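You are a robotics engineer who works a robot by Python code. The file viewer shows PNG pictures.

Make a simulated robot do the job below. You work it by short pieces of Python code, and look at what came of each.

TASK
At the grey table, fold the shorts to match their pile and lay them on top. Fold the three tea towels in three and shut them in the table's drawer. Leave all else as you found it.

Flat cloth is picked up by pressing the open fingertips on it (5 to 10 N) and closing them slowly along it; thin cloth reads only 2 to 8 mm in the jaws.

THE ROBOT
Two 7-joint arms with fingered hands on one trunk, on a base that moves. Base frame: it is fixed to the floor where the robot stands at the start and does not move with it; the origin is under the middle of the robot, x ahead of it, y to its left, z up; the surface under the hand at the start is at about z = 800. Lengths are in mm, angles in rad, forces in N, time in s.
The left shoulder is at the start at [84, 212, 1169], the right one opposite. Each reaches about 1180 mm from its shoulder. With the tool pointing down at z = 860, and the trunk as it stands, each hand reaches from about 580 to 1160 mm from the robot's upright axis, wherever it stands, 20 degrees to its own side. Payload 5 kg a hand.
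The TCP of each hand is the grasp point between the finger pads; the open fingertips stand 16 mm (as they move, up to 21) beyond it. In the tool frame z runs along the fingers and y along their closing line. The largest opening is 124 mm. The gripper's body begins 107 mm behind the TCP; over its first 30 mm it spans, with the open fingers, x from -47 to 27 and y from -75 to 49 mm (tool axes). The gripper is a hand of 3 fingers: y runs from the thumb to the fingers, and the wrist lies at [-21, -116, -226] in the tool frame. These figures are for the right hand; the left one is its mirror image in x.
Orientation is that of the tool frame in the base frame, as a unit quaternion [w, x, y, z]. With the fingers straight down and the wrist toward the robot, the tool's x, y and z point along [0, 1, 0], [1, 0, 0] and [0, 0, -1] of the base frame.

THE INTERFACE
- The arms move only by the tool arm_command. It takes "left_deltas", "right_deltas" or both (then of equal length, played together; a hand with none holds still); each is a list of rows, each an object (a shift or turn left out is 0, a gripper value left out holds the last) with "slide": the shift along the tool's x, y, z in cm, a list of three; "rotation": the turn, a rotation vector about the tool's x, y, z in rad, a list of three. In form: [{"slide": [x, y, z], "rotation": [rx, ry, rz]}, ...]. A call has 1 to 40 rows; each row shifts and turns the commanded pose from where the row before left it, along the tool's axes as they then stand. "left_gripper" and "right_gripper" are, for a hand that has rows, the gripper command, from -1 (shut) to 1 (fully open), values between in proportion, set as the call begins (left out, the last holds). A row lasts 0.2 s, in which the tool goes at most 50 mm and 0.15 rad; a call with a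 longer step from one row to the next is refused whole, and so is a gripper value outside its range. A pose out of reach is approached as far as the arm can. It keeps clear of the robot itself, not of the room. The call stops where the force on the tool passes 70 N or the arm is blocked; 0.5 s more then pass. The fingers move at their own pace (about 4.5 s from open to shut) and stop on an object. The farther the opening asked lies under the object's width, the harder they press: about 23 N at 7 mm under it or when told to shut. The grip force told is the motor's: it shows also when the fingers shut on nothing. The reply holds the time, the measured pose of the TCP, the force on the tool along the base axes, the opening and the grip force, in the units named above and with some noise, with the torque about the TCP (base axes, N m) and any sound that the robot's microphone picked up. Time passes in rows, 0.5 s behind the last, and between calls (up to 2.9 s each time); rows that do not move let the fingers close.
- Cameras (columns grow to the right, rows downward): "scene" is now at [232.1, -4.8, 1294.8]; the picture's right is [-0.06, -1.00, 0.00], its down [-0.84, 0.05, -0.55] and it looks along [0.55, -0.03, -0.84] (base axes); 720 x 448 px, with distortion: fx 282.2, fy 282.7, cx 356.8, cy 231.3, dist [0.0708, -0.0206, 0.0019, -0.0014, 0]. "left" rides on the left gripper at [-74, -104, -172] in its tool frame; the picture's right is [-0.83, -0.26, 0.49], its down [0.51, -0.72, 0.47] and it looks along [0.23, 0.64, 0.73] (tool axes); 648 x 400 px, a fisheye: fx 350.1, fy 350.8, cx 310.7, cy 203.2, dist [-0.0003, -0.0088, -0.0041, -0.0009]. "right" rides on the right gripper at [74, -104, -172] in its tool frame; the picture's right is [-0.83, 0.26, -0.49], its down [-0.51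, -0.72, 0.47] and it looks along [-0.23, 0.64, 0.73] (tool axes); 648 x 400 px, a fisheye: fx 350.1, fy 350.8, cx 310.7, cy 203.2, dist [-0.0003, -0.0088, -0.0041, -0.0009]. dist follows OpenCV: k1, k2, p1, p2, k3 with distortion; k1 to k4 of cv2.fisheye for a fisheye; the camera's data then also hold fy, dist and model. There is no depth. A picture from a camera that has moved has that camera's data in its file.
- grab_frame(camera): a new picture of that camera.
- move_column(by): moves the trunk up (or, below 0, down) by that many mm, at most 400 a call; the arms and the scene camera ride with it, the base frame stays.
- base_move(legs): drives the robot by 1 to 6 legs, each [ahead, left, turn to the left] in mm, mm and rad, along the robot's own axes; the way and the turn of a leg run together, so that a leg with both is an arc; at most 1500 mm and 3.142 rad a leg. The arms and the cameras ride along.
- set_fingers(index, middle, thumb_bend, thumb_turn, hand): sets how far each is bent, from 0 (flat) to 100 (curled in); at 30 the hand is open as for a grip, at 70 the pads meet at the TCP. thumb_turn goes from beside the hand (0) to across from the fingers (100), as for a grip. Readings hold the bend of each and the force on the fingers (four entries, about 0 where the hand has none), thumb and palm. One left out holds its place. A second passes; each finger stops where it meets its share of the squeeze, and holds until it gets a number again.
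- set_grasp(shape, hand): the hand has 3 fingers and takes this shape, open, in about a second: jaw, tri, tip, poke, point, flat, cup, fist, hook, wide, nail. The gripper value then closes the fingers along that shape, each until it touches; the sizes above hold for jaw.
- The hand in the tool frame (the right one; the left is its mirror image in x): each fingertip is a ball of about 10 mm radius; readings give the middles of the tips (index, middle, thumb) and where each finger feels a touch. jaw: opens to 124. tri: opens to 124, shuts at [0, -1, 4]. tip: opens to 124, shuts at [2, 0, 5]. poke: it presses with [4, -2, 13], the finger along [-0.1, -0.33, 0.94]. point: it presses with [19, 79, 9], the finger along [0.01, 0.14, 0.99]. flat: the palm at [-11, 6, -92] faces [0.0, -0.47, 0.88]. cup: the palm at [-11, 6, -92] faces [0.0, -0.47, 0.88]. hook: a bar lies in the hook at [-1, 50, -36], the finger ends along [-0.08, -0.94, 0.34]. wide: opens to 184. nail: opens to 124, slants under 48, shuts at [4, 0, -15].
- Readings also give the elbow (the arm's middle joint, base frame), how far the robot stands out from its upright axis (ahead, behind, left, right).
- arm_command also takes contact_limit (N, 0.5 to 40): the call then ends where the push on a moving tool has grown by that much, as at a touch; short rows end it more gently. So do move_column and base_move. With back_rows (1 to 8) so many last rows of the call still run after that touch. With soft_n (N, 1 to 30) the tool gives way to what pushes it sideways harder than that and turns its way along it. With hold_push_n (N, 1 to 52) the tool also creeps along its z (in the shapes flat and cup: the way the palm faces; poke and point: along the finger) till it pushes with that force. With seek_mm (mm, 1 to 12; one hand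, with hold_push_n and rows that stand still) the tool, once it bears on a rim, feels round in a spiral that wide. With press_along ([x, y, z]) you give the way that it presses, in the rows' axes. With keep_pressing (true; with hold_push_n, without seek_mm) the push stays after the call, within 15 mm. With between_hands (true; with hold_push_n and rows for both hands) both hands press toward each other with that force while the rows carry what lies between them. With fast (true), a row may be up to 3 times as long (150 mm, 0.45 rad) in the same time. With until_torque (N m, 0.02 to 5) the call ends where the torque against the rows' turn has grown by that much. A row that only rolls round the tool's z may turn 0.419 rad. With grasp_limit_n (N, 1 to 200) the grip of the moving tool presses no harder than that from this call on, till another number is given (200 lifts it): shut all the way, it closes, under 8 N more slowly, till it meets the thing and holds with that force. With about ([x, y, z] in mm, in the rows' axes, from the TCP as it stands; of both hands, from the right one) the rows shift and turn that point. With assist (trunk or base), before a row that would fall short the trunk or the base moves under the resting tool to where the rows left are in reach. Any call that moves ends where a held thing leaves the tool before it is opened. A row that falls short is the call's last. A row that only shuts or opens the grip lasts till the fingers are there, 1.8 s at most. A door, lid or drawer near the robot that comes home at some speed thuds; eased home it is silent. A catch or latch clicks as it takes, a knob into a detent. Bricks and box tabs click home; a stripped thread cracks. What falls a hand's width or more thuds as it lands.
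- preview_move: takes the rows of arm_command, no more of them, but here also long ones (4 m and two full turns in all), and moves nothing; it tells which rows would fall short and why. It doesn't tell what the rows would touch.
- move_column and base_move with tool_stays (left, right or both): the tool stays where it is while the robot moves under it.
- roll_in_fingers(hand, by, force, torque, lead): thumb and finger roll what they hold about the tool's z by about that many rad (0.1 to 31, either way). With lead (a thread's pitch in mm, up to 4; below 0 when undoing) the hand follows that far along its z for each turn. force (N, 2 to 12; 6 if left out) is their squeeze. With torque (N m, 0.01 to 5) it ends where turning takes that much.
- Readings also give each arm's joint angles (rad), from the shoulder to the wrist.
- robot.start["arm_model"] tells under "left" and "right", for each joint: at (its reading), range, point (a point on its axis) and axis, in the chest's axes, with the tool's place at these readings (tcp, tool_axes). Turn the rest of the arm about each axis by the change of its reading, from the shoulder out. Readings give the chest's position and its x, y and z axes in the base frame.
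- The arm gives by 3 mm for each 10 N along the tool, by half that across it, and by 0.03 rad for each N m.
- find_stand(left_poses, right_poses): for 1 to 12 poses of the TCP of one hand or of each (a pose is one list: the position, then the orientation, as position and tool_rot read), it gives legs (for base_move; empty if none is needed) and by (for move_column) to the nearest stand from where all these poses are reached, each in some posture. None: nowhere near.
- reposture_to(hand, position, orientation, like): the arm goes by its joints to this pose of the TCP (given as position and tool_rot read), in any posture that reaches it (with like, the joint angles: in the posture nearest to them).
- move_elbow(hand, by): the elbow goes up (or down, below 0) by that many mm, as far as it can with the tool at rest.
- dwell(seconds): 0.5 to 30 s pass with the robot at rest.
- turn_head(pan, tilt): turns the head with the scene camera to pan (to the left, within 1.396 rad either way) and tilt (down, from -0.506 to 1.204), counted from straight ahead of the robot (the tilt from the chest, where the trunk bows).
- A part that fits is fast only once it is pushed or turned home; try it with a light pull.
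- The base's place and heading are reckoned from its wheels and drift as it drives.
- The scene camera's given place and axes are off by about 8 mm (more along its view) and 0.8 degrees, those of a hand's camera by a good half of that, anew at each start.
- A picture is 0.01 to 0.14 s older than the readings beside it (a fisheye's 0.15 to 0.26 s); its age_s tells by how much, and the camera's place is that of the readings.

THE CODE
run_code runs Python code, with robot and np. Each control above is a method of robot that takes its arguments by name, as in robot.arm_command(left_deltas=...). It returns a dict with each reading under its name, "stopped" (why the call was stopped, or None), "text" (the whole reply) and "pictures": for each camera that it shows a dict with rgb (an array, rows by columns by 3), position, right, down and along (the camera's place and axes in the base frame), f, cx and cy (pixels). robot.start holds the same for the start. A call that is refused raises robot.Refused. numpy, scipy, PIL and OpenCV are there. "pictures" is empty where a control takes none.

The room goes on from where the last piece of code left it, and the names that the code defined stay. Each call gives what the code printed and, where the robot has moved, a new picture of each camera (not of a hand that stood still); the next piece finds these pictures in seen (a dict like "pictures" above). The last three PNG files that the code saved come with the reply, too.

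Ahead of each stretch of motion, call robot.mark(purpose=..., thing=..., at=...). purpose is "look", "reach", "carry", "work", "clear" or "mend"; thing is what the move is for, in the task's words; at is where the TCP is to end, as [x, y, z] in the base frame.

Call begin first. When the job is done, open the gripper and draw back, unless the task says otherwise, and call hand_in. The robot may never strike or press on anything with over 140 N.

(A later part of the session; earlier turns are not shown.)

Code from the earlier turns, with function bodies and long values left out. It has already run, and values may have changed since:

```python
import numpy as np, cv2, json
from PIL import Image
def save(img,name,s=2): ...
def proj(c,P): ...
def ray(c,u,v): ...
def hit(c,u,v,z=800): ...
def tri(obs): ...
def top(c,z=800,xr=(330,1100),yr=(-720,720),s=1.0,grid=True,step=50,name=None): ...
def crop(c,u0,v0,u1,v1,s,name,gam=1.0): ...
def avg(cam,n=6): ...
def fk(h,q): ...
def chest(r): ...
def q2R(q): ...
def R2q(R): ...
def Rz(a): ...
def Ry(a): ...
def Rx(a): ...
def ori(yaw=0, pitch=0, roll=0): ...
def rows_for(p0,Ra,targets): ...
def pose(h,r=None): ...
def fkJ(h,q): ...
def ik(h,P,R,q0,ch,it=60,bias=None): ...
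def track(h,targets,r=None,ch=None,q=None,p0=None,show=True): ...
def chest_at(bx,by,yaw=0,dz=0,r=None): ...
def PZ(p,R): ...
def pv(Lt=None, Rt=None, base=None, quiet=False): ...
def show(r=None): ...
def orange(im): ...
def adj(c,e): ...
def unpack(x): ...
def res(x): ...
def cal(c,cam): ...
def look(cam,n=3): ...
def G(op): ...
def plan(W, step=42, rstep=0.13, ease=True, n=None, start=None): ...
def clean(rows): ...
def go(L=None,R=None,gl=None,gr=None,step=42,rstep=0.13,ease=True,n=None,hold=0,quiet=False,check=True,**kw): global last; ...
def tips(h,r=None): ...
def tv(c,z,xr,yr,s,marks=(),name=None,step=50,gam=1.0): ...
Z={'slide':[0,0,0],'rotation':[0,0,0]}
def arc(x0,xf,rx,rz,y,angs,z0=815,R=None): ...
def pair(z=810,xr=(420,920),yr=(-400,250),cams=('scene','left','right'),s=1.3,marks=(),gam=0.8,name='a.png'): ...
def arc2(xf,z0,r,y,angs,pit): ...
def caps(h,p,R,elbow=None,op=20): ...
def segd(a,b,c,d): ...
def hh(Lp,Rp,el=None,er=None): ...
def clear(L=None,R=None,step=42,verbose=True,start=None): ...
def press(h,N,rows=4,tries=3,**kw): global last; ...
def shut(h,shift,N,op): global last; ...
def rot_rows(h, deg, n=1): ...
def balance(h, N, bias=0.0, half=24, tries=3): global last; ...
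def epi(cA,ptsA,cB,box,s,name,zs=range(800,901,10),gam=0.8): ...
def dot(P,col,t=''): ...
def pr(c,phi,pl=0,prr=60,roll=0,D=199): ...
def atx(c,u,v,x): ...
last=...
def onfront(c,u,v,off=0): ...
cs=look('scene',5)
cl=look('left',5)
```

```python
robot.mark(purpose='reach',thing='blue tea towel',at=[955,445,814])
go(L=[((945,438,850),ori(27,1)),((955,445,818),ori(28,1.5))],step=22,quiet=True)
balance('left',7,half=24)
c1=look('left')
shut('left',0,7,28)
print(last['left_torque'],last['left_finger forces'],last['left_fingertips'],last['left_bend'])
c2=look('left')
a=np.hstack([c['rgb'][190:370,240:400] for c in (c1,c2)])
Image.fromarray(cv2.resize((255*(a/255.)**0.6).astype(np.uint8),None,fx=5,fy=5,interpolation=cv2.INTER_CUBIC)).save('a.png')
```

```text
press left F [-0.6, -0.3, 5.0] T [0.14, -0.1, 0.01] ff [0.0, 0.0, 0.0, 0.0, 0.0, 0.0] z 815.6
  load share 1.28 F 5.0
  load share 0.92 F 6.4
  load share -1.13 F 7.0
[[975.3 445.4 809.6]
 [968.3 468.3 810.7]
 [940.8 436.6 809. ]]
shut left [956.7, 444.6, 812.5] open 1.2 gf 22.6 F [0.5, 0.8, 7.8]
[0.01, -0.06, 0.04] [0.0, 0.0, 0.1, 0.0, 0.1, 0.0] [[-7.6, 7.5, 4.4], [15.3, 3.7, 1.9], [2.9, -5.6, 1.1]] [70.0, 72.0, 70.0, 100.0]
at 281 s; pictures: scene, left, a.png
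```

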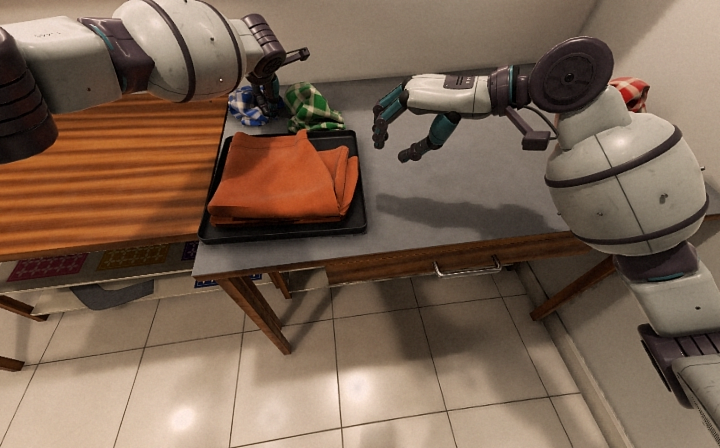

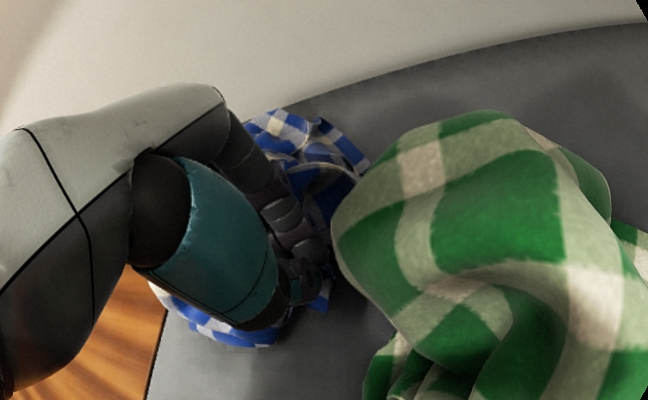

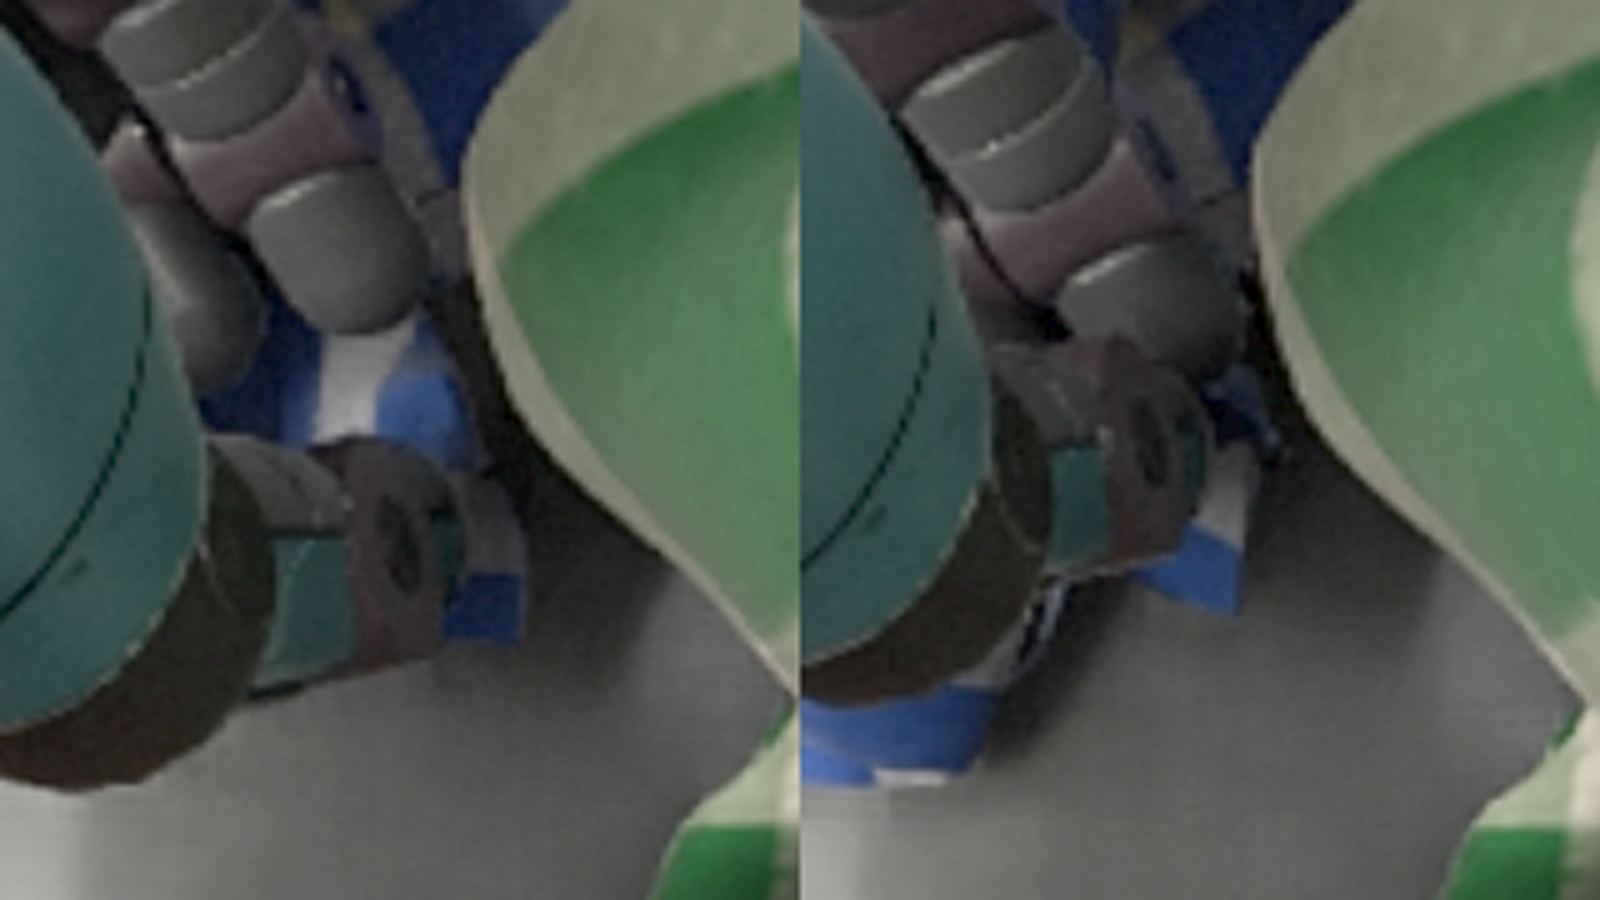

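```python
robot.mark(purpose='carry',thing='blue tea towel',at=[935,470,930])
go(L=[((955,446,850),ori(27,4)),((935,470,930),ori(20,15))],step=20)
cs=look('scene'); cl=look('left')
crop(cs,150,0,400,180,4,'a.png',gam=0.7)
```

```text
rows 8
t 282.1 stopped stopped in row 5 (left hand): the held thing left the tool; the commanded pose is now the measured one base [-77.0, 279.6, -0.0] chest [-10.8, 280.5, 1179.9] out [1070.0, 280.0, 480.0, 600.0]
  left [949.0, 452.6, 880.6] F [0.1, 0.1, -0.1] open 0.0 gf 22.6 ff [0.0, 0.0, 0.0, 0.0, 0.1, 0.0] elbow [456.0, 662.1, 1186.8] q [2.192, 0.436, -1.892, 1.168, 0.934, -1.084, 1.433]
  right [570.0, 160.5, 960.6] F [-0.5, 0.1, -0.2] open 32.8 gf 0.1 ff [0.0, 0.0, 0.1, 0.0, 0.1, 0.0] elbow [197.8, -231.0, 846.8] q [1.0, 0.691, -0.215, 2.124, 1.463, -1.192, -0.408]
  >> ["left joints allow a turn about the tool's z of: [1.745, -1.222]", 'stopped in row 5 (left hand): the held thing left the tool; the commanded pose is now the measured one']
at 282 s; pictures: scene, left, a.png
```

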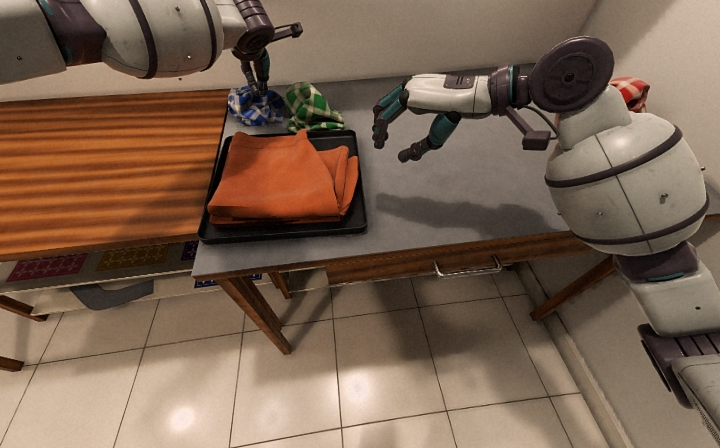

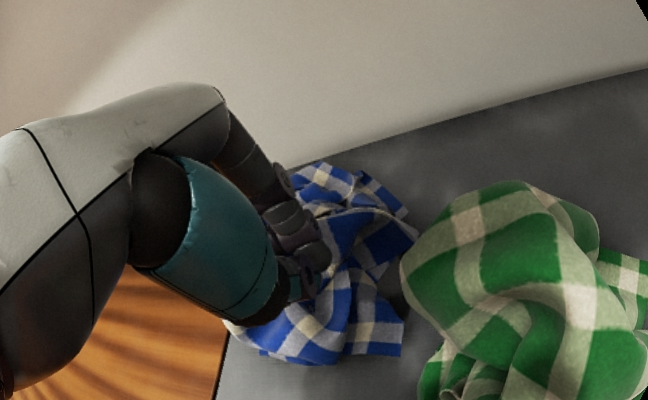

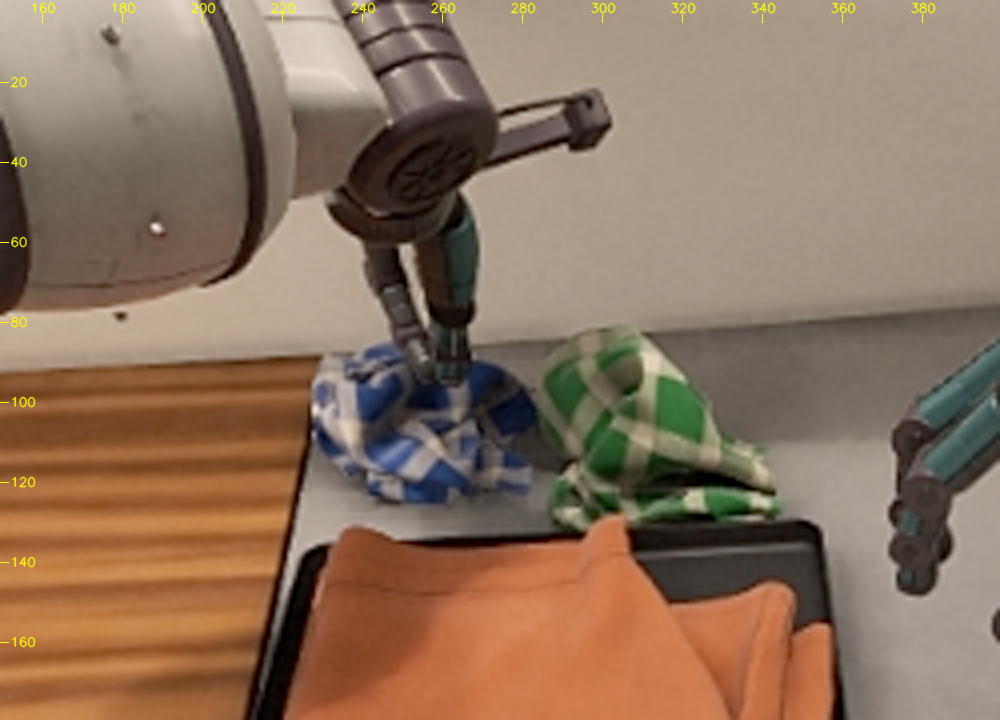

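```python
cs=look('scene',6); cl=look('left',6)
crop(cl,240,150,460,390,4,'a.png',gam=0.6)
V=pair(z=808,xr=(860,1080),yr=(360,580),name='b.png',cams=('scene','left'),s=4,marks=tips('left'))
print(last['left_fingertips'],last['left_bend'])
```

```text
[[-8.3, 5.4, 4.0], [16.3, 4.0, 2.8], [1.4, -3.8, 0.8]] [71.0, 72.0, 72.0, 100.0]
at 282 s; pictures: a.png, b.png
```

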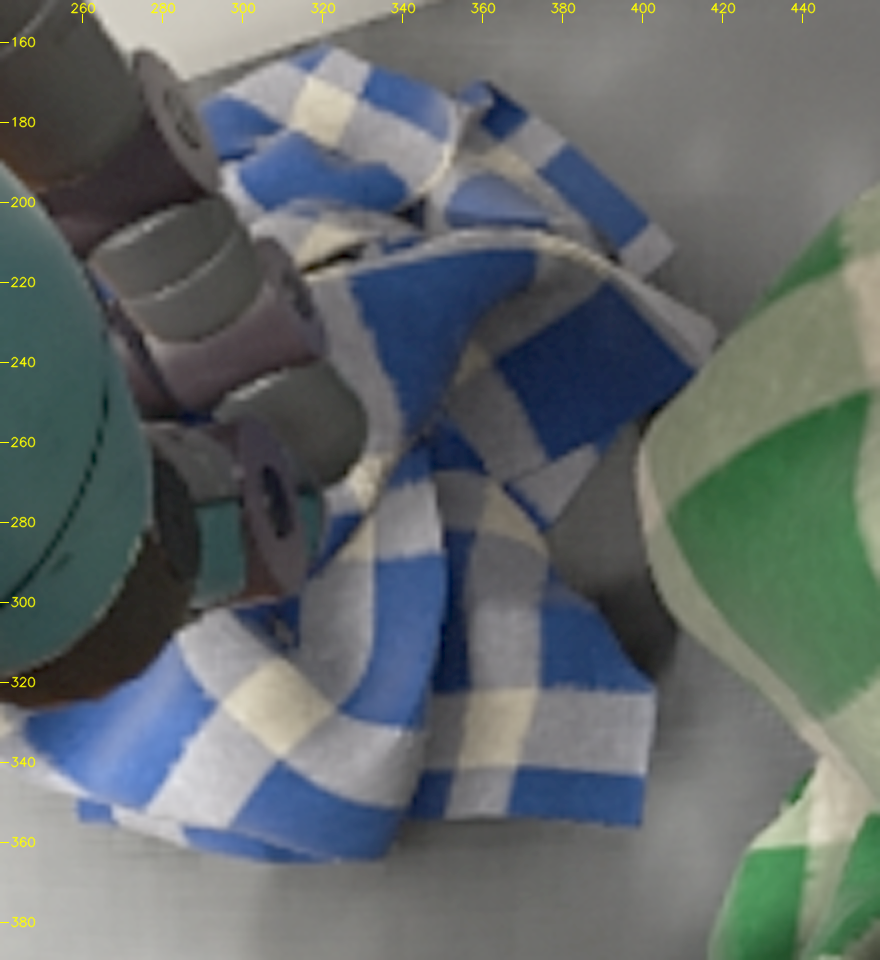

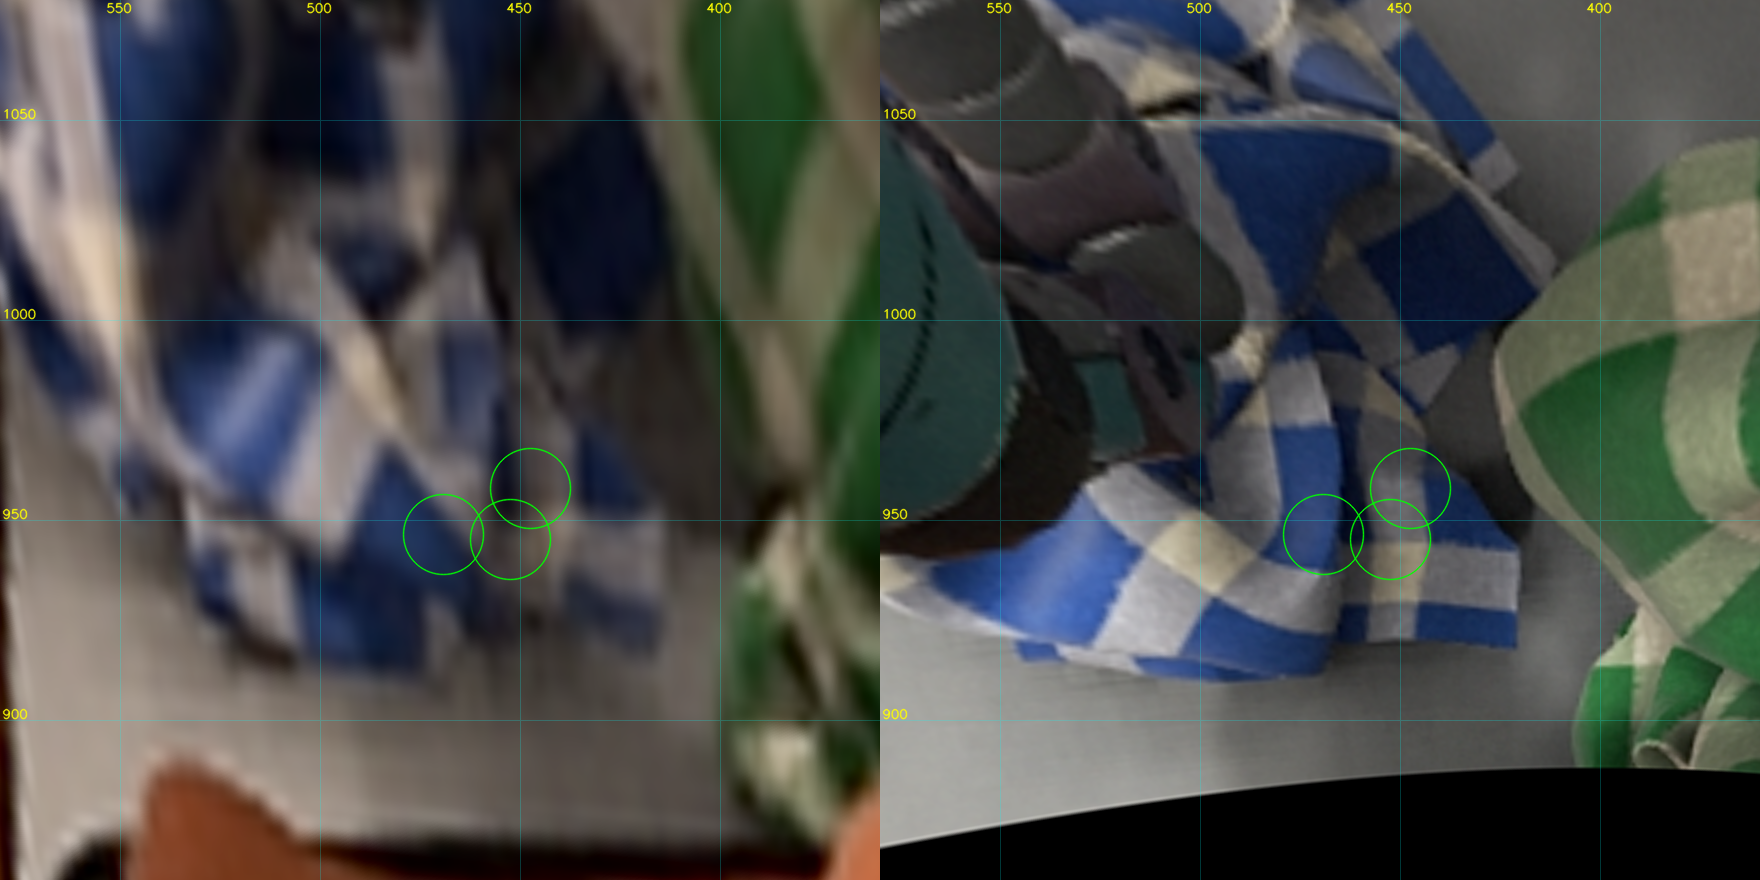

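```python
robot.mark(purpose='mend',thing='blue tea towel',at=[958,439,814])
go(L=[((952,438,865),ori(15,5)),((958,439,818),ori(14,2.5))],gl=G(46),step=12,quiet=True)
press('left',6); print(tips('left'),last['left_opening'])
c1=look('left')
crop(c1,240,170,420,390,4,'a.png',gam=0.55)
```

```text
press left F [-0.4, -1.3, 4.6] T [0.11, -0.09, -0.03] ff [0.0, 0.1, 0.0, 0.1, 0.0, 0.0] z 815.9
[[993.6 438.6 812.4]
 [986.7 461.6 812.6]
 [926.5 430.2 812. ]] 47.2
at 285 s; pictures: scene, left, a.png
```

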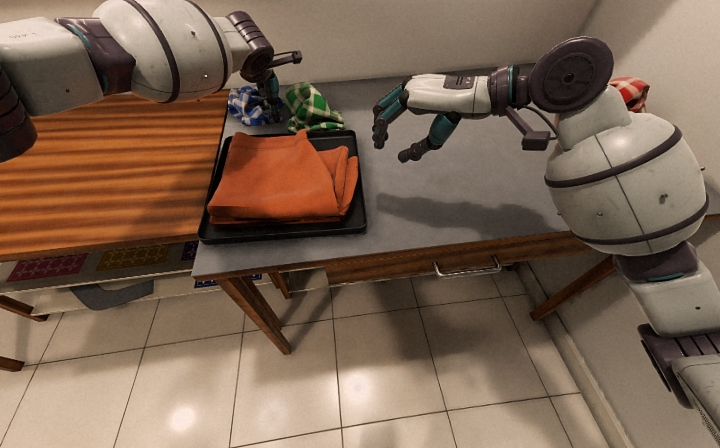

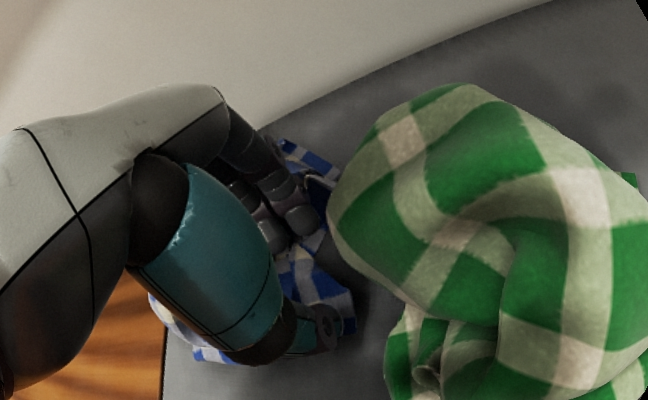

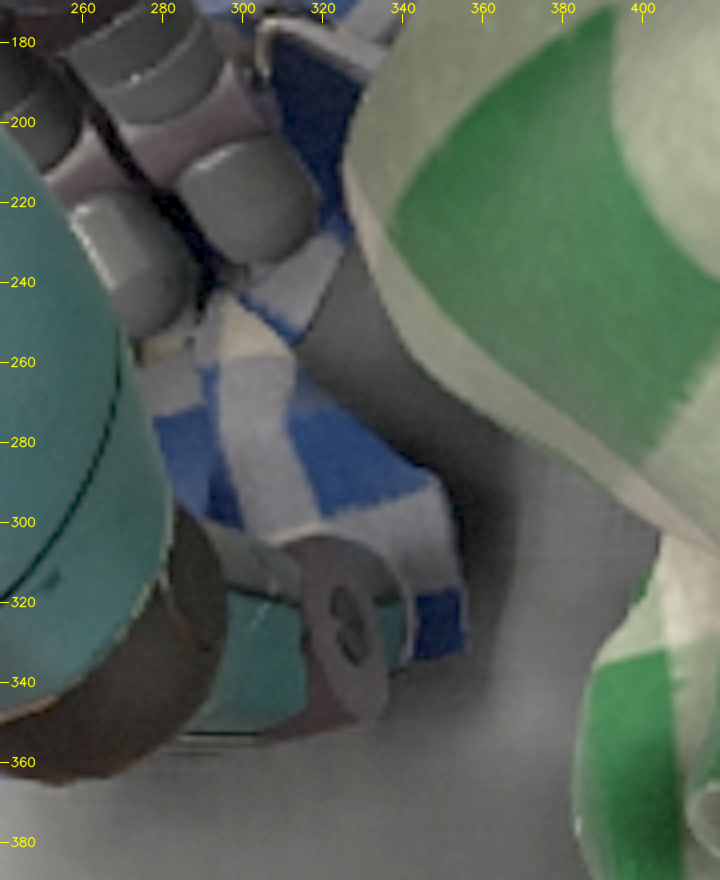

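```python
last=robot.arm_command(left_deltas=rot_rows('left',2.6,2)+[Z]*2,hold_push_n=7)
R=pose('left')[1]; f=-np.dot(last['left_contact_force'],R[:,2]); print(f,-np.dot(last['left_torque'],R[:,0])/f*1000/33,tips('left'))
c1=look('left')
robot.mark(purpose='reach',thing='blue tea towel',at=[970,442,814])
shut('left',14,7,47)
print(last['left_torque'],last['left_fingertips'],last['left_bend'])
c2=look('left')
a=np.hstack([c['rgb'][190:370,240:400] for c in (c1,c2)])
Image.fromarray(cv2.resize((255*(a/255.)**0.55).astype(np.uint8),None,fx=5,fy=5,interpolation=cv2.INTER_CUBIC)).save('a.png')
```

```text
8.32114338710741 -0.7074565895495432 [[993.3 439.  813.7]
 [986.7 462.4 813.8]
 [926.3 430.5 810.8]]
shut left [973.0, 442.7, 814.6] open 0.0 gf 22.8 F [-0.3, 0.0, 5.4]
[0.08, -0.02, -0.03] [[-9.0, 1.7, 4.5], [16.2, 8.8, 4.2], [0.6, -7.1, 2.5]] [70.0, 70.0, 70.0, 100.0]
at 290 s; pictures: scene, left, a.png
```

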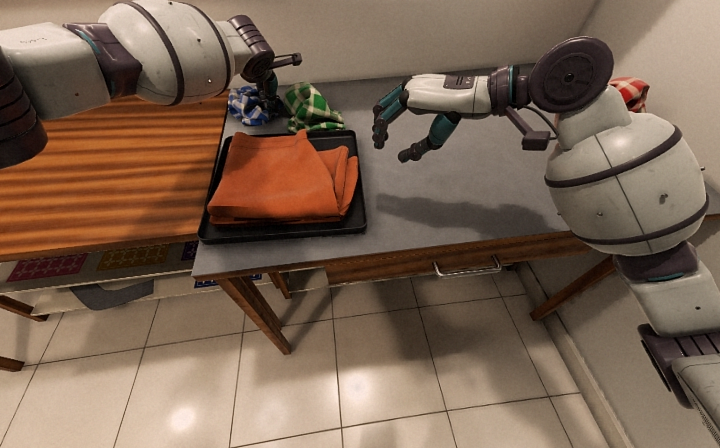

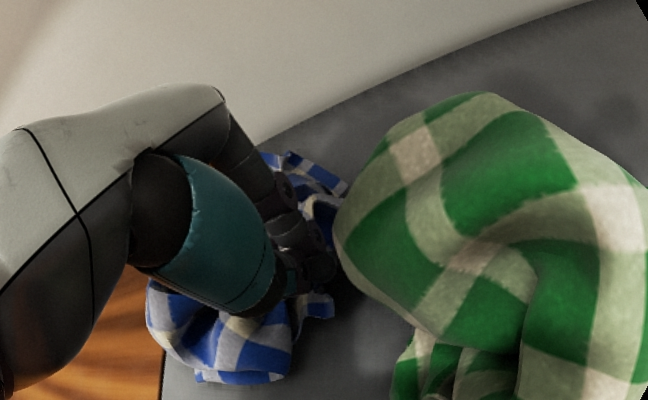

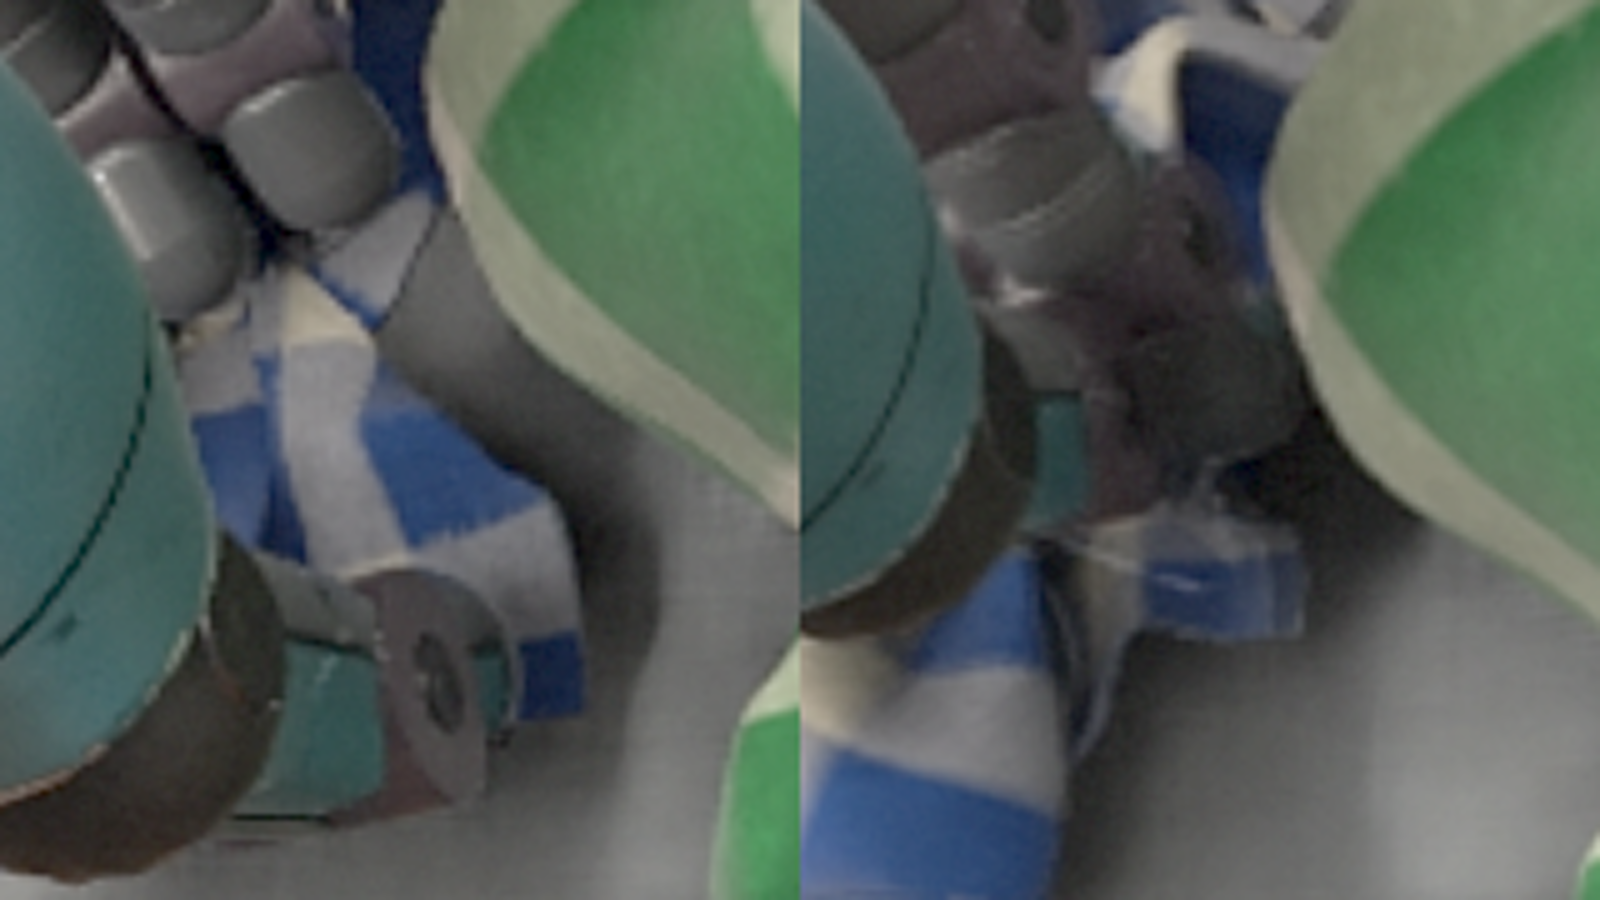

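```python
robot.mark(purpose='carry',thing='blue tea towel',at=[945,470,930])
go(L=[((970,443,850),ori(14,6)),((945,470,930),ori(12,15))],step=20)
cs=look('scene'); cl=look('left')
crop(cs,150,0,400,180,4,'a.png',gam=0.7)
crop(cl,200,140,460,400,4,'b.png',gam=0.6)
print(last['left_fingertips'])
```

```text
rows 8
t 292.3 stopped None base [-76.9, 279.6, -0.0] chest [-9.8, 280.1, 1179.3] out [1070.0, 280.0, 530.0, 600.0]
  left [944.8, 470.6, 926.3] F [0.1, -0.1, -0.5] open 0.0 gf 10.4 ff [0.1, 0.0, 0.0, 0.0, 0.0, 0.1] elbow [429.0, 717.8, 1203.0] q [2.234, 0.564, -1.871, 1.323, 0.827, -0.951, 1.33]
  right [570.8, 160.3, 960.0] F [-0.4, 0.1, -0.3] open 32.8 gf 0.0 ff [0.0, 0.0, 0.0, 0.1, 0.0, 0.0] elbow [197.8, -231.0, 846.8] q [1.002, 0.691, -0.216, 2.124, 1.463, -1.194, -0.407]
  >> ["left joints allow a turn about the tool's z of: [0.698, -1.745]"]
[[-10.5, 5.4, 6.5], [15.8, 10.0, 4.8], [4.3, -6.2, 1.3]]
at 292 s; pictures: scene, left, a.png, b.png
```

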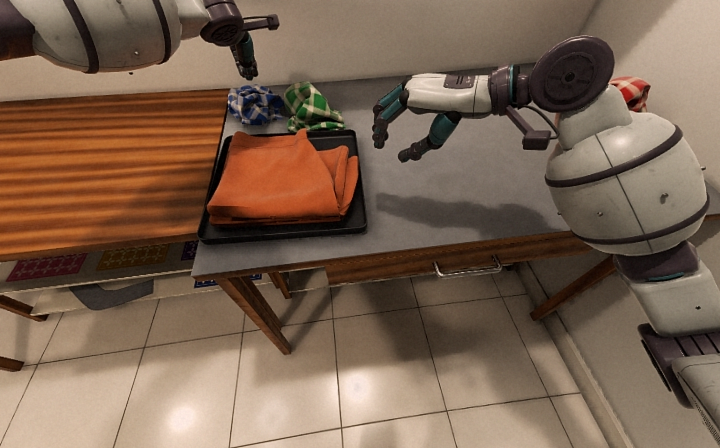

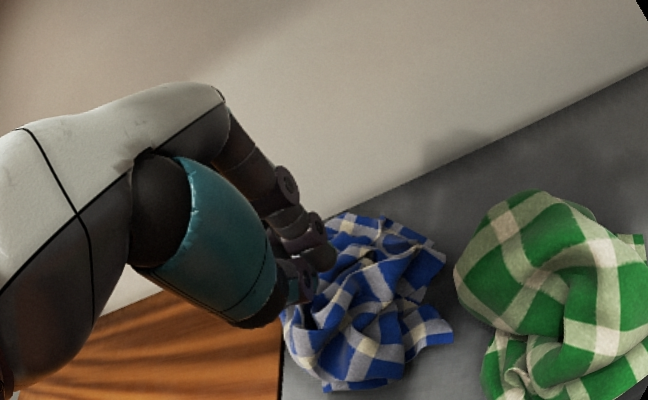

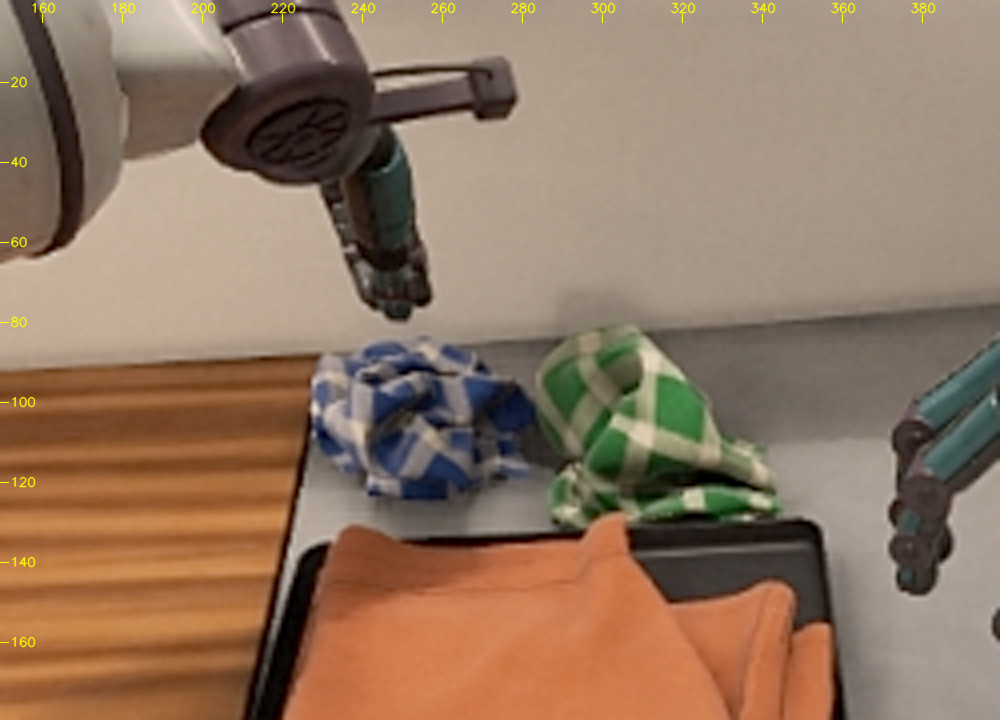

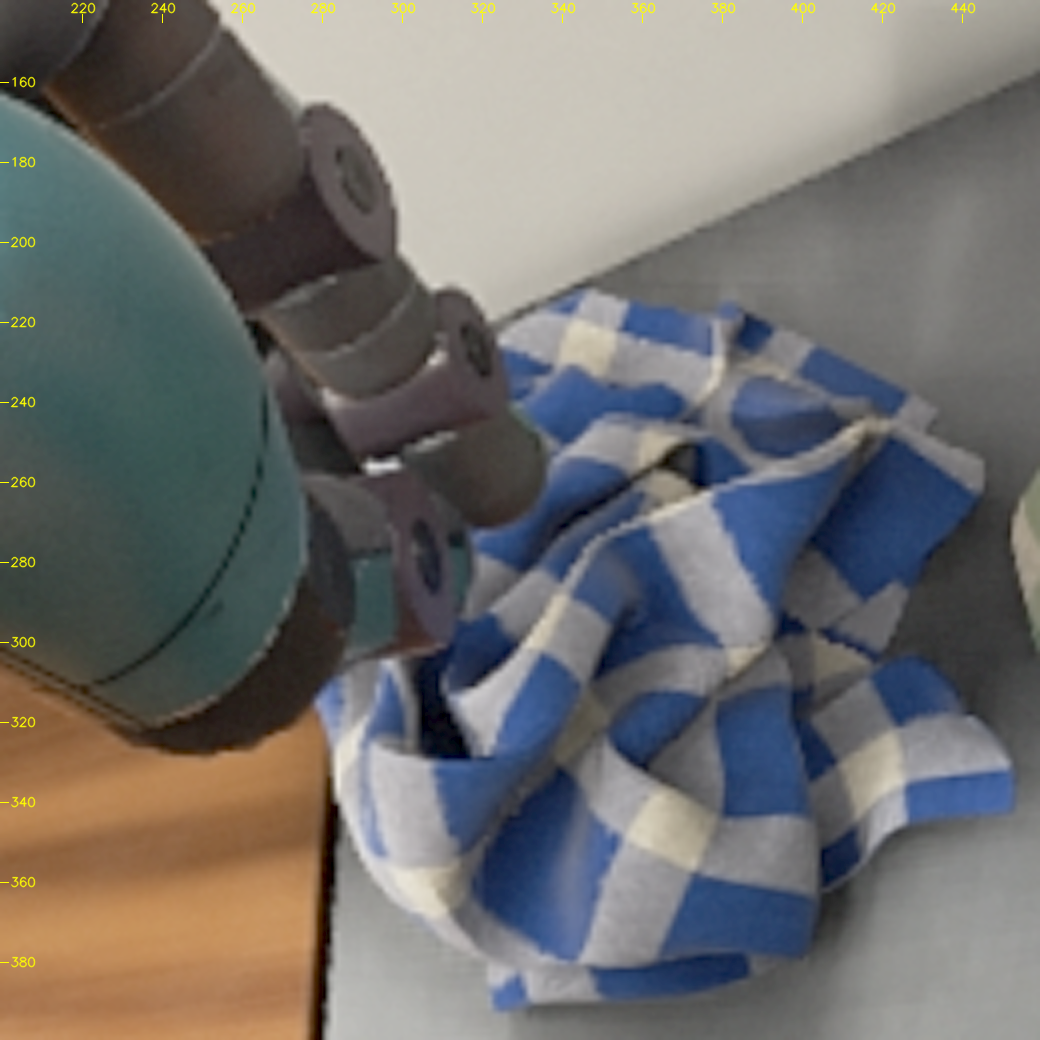

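```python
cs=look('scene',8); cl=look('left',6)
crop(cs,220,75,290,130,16,'a.png',gam=0.6)
epi(cl,[(366,347),(370,266),(338,295),(385,305),(416,247),(305,362)],cs,(220,75,290,130),16,'b.png',zs=range(800,891,10),gam=0.6)
```

```text
at 292 s; pictures: a.png, b.png
```

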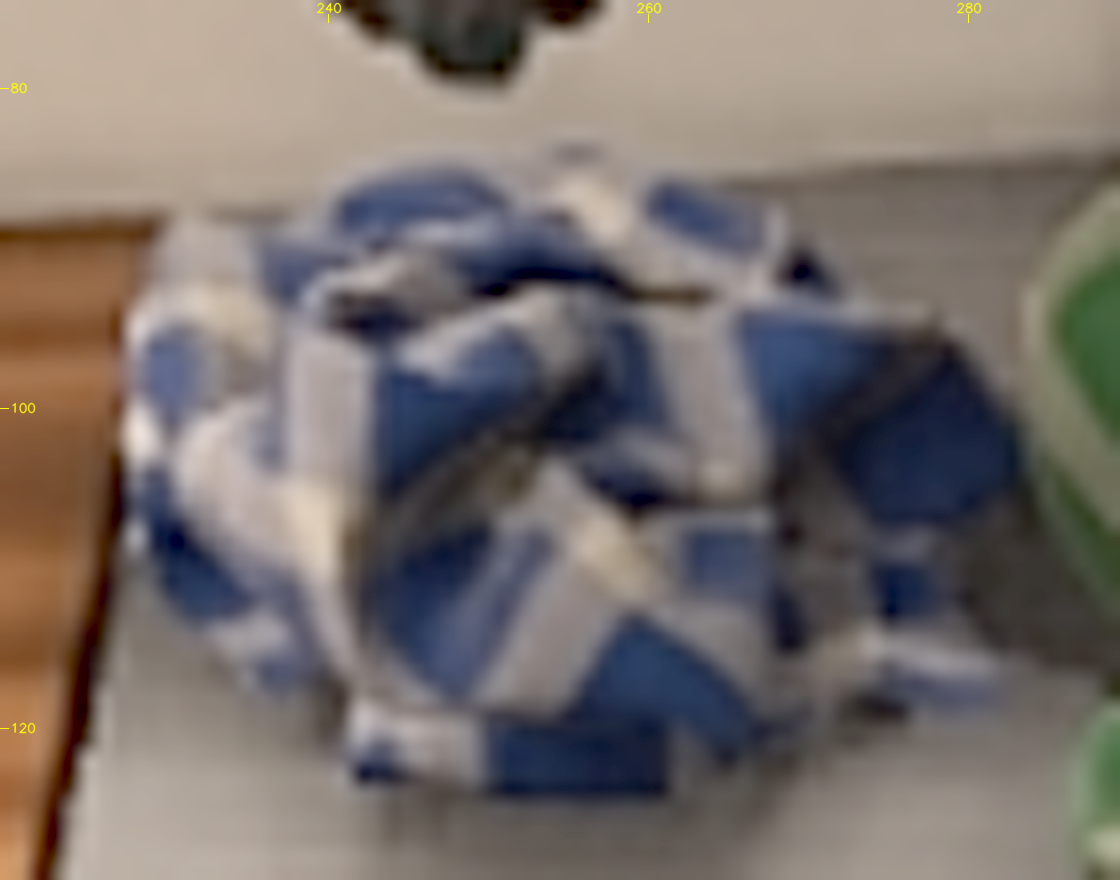

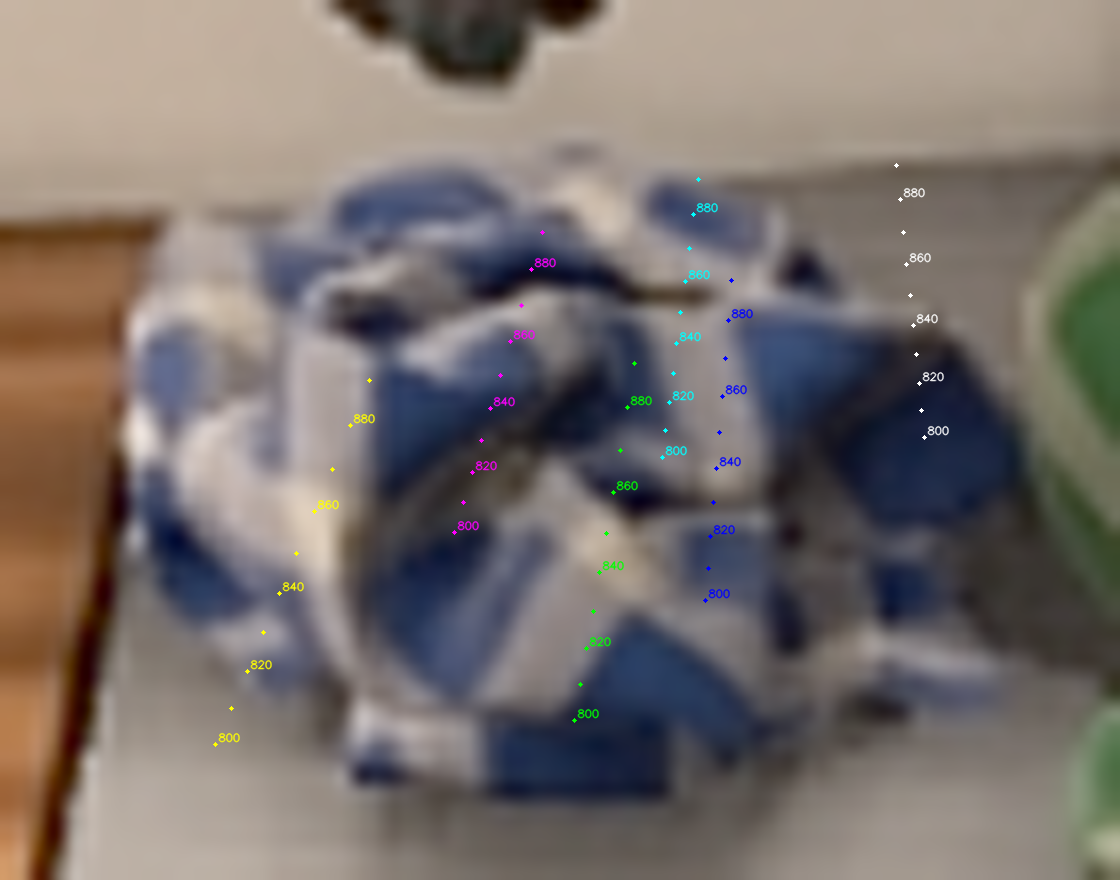

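```python
for (u,v,z) in [(416,247,838),(395,257,848),(370,266,853),(350,277,866),(338,295,866),(385,305,838),(366,347,845),(444,258,815),(395,243,815)]: print((u,v),hit(cl,u,v,z))
```

```text
(416, 247) [1012.2  426.9  838. ]
(395, 257) [1001.7  443.4  848. ]
(370, 266) [997.5 464.1 853. ]
(350, 277) [983.  476.1 866. ]
(338, 295) [969.8 486.7 866. ]
(385, 305) [966.7 460.  838. ]
(366, 347) [931.3 474.8 845. ]
(444, 258) [1008.3  409.2  815. ]
(395, 243) [1045.2  452.1  815. ]
at 292 s; pictures: none, as the robot has not moved
```

```python
robot.mark(purpose='mend',thing='blue tea towel',at=[1000,450,824])
go(L=[((985,455,905),ori(22,6)),((1000,450,865),ori(26,2)),((1000,450,824),ori(26,2))],gl=G(44),step=20)
last=robot.arm_command(left_deltas=[Z],left_gripper=-1)
show(); print(last['left_fingertips'])
c2=look('left'); crop(c2,220,150,420,370,4,'a.png',gam=0.55)
```

```text
rows 9
t 294.6 stopped None base [-76.9, 279.6, -0.0] chest [-10.2, 280.1, 1180.2] out [1150.0, 280.0, 390.0, 600.0]
  left [1000.7, 449.2, 824.8] F [0.1, -0.1, 0.0] open 44.5 gf 0.1 ff [0.1, 0.1, 0.0, 0.0, 0.1, 0.0] elbow [478.0, 579.0, 1132.1] q [2.063, 0.258, -1.798, 0.733, 1.077, -1.009, 1.173]
  right [570.6, 160.2, 960.1] F [-0.6, 0.4, -0.1] open 32.8 gf 0.0 ff [0.0, 0.0, 0.0, 0.0, 0.1, 0.0] elbow [197.8, -231.0, 846.8] q [1.0, 0.691, -0.216, 2.124, 1.463, -1.192, -0.408]
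  >> ["left joints allow a turn about the tool's z of: [1.047, -0.524]"]
t 297.2 stopped None base [-76.9, 279.6, -0.0] chest [-10.1, 280.2, 1180.2] out [1130.0, 280.0, 390.0, 600.0]
  left [1000.6, 449.4, 823.9] F [-0.1, 0.2, 0.3] open 0.0 gf 23.0 ff [0.0, 0.1, 0.1, 0.0, 0.1, 0.1] elbow [477.9, 578.9, 1130.9] q [2.063, 0.258, -1.798, 0.733, 1.075, -1.007, 1.173]
  right [570.7, 160.3, 960.0] F [-0.6, 0.4, -0.3] open 32.8 gf 0.1 ff [0.0, 0.1, 0.0, 0.0, 0.1, 0.0] elbow [197.8, -231.0, 846.8] q [1.0, 0.691, -0.216, 2.124, 1.463, -1.192, -0.408]
  >> ["left joints allow a turn about the tool's z of: [1.047, -0.524]"]
[[-11.4, 4.4, 5.4], [15.1, 1.1, 5.2], [-0.2, -13.0, 4.7]]
at 297 s; pictures: scene, left, a.png
```

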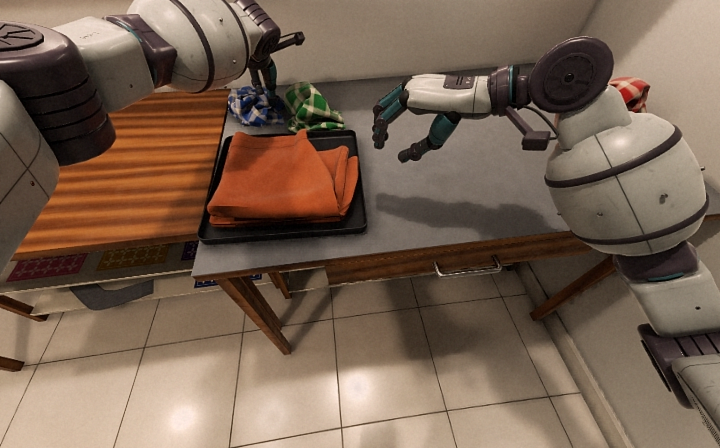

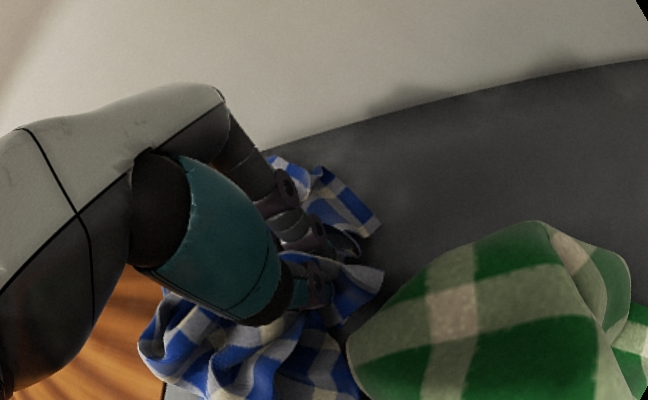

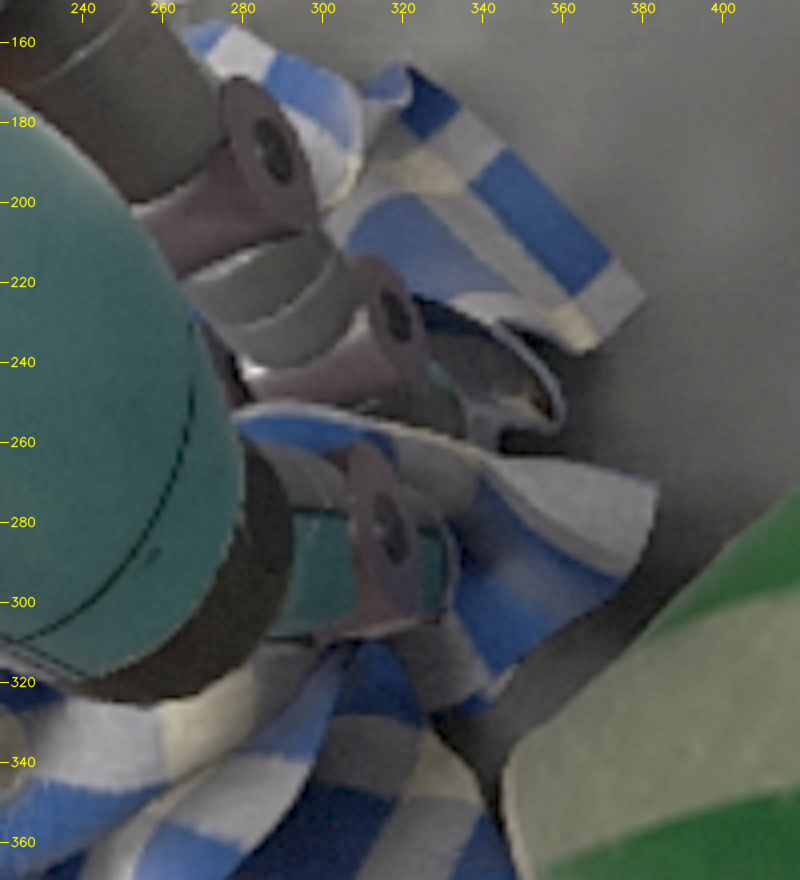

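```python
robot.mark(purpose='carry',thing='blue tea towel',at=[905,560,1130])
go(L=[((993,455,880),ori(24,6)),((950,505,1020),ori(12,35)),((905,560,1130),ori(5,55))],step=32)
cs=look('scene'); cl=look('left')
crop(cs,100,0,400,180,4,'a.png',gam=0.7)
```

```text
rows 13
t 300.7 stopped None base [-76.9, 279.6, -0.0] chest [-10.0, 280.1, 1182.6] out [1000.0, 280.0, 660.0, 600.0]
  left [904.3, 560.7, 1130.0] F [0.8, -0.3, -1.5] open 0.0 gf 23.0 ff [0.0, 0.1, 0.1, 0.0, 0.0, 0.0] elbow [322.0, 848.8, 1227.2] q [2.328, 0.915, -1.866, 1.74, -0.068, -0.906, 1.798]
  right [570.6, 160.3, 959.8] F [-0.5, 0.2, -0.3] open 32.8 gf 0.1 ff [0.0, 0.1, 0.0, 0.1, 0.0, 0.0] elbow [195.9, -231.0, 849.1] q [0.993, 0.689, -0.216, 2.122, 1.461, -1.19, -0.414]
  >> ["left joints allow a turn about the tool's z of: [5.76, -2.269]"]
at 302 s; pictures: scene, left, a.png
```

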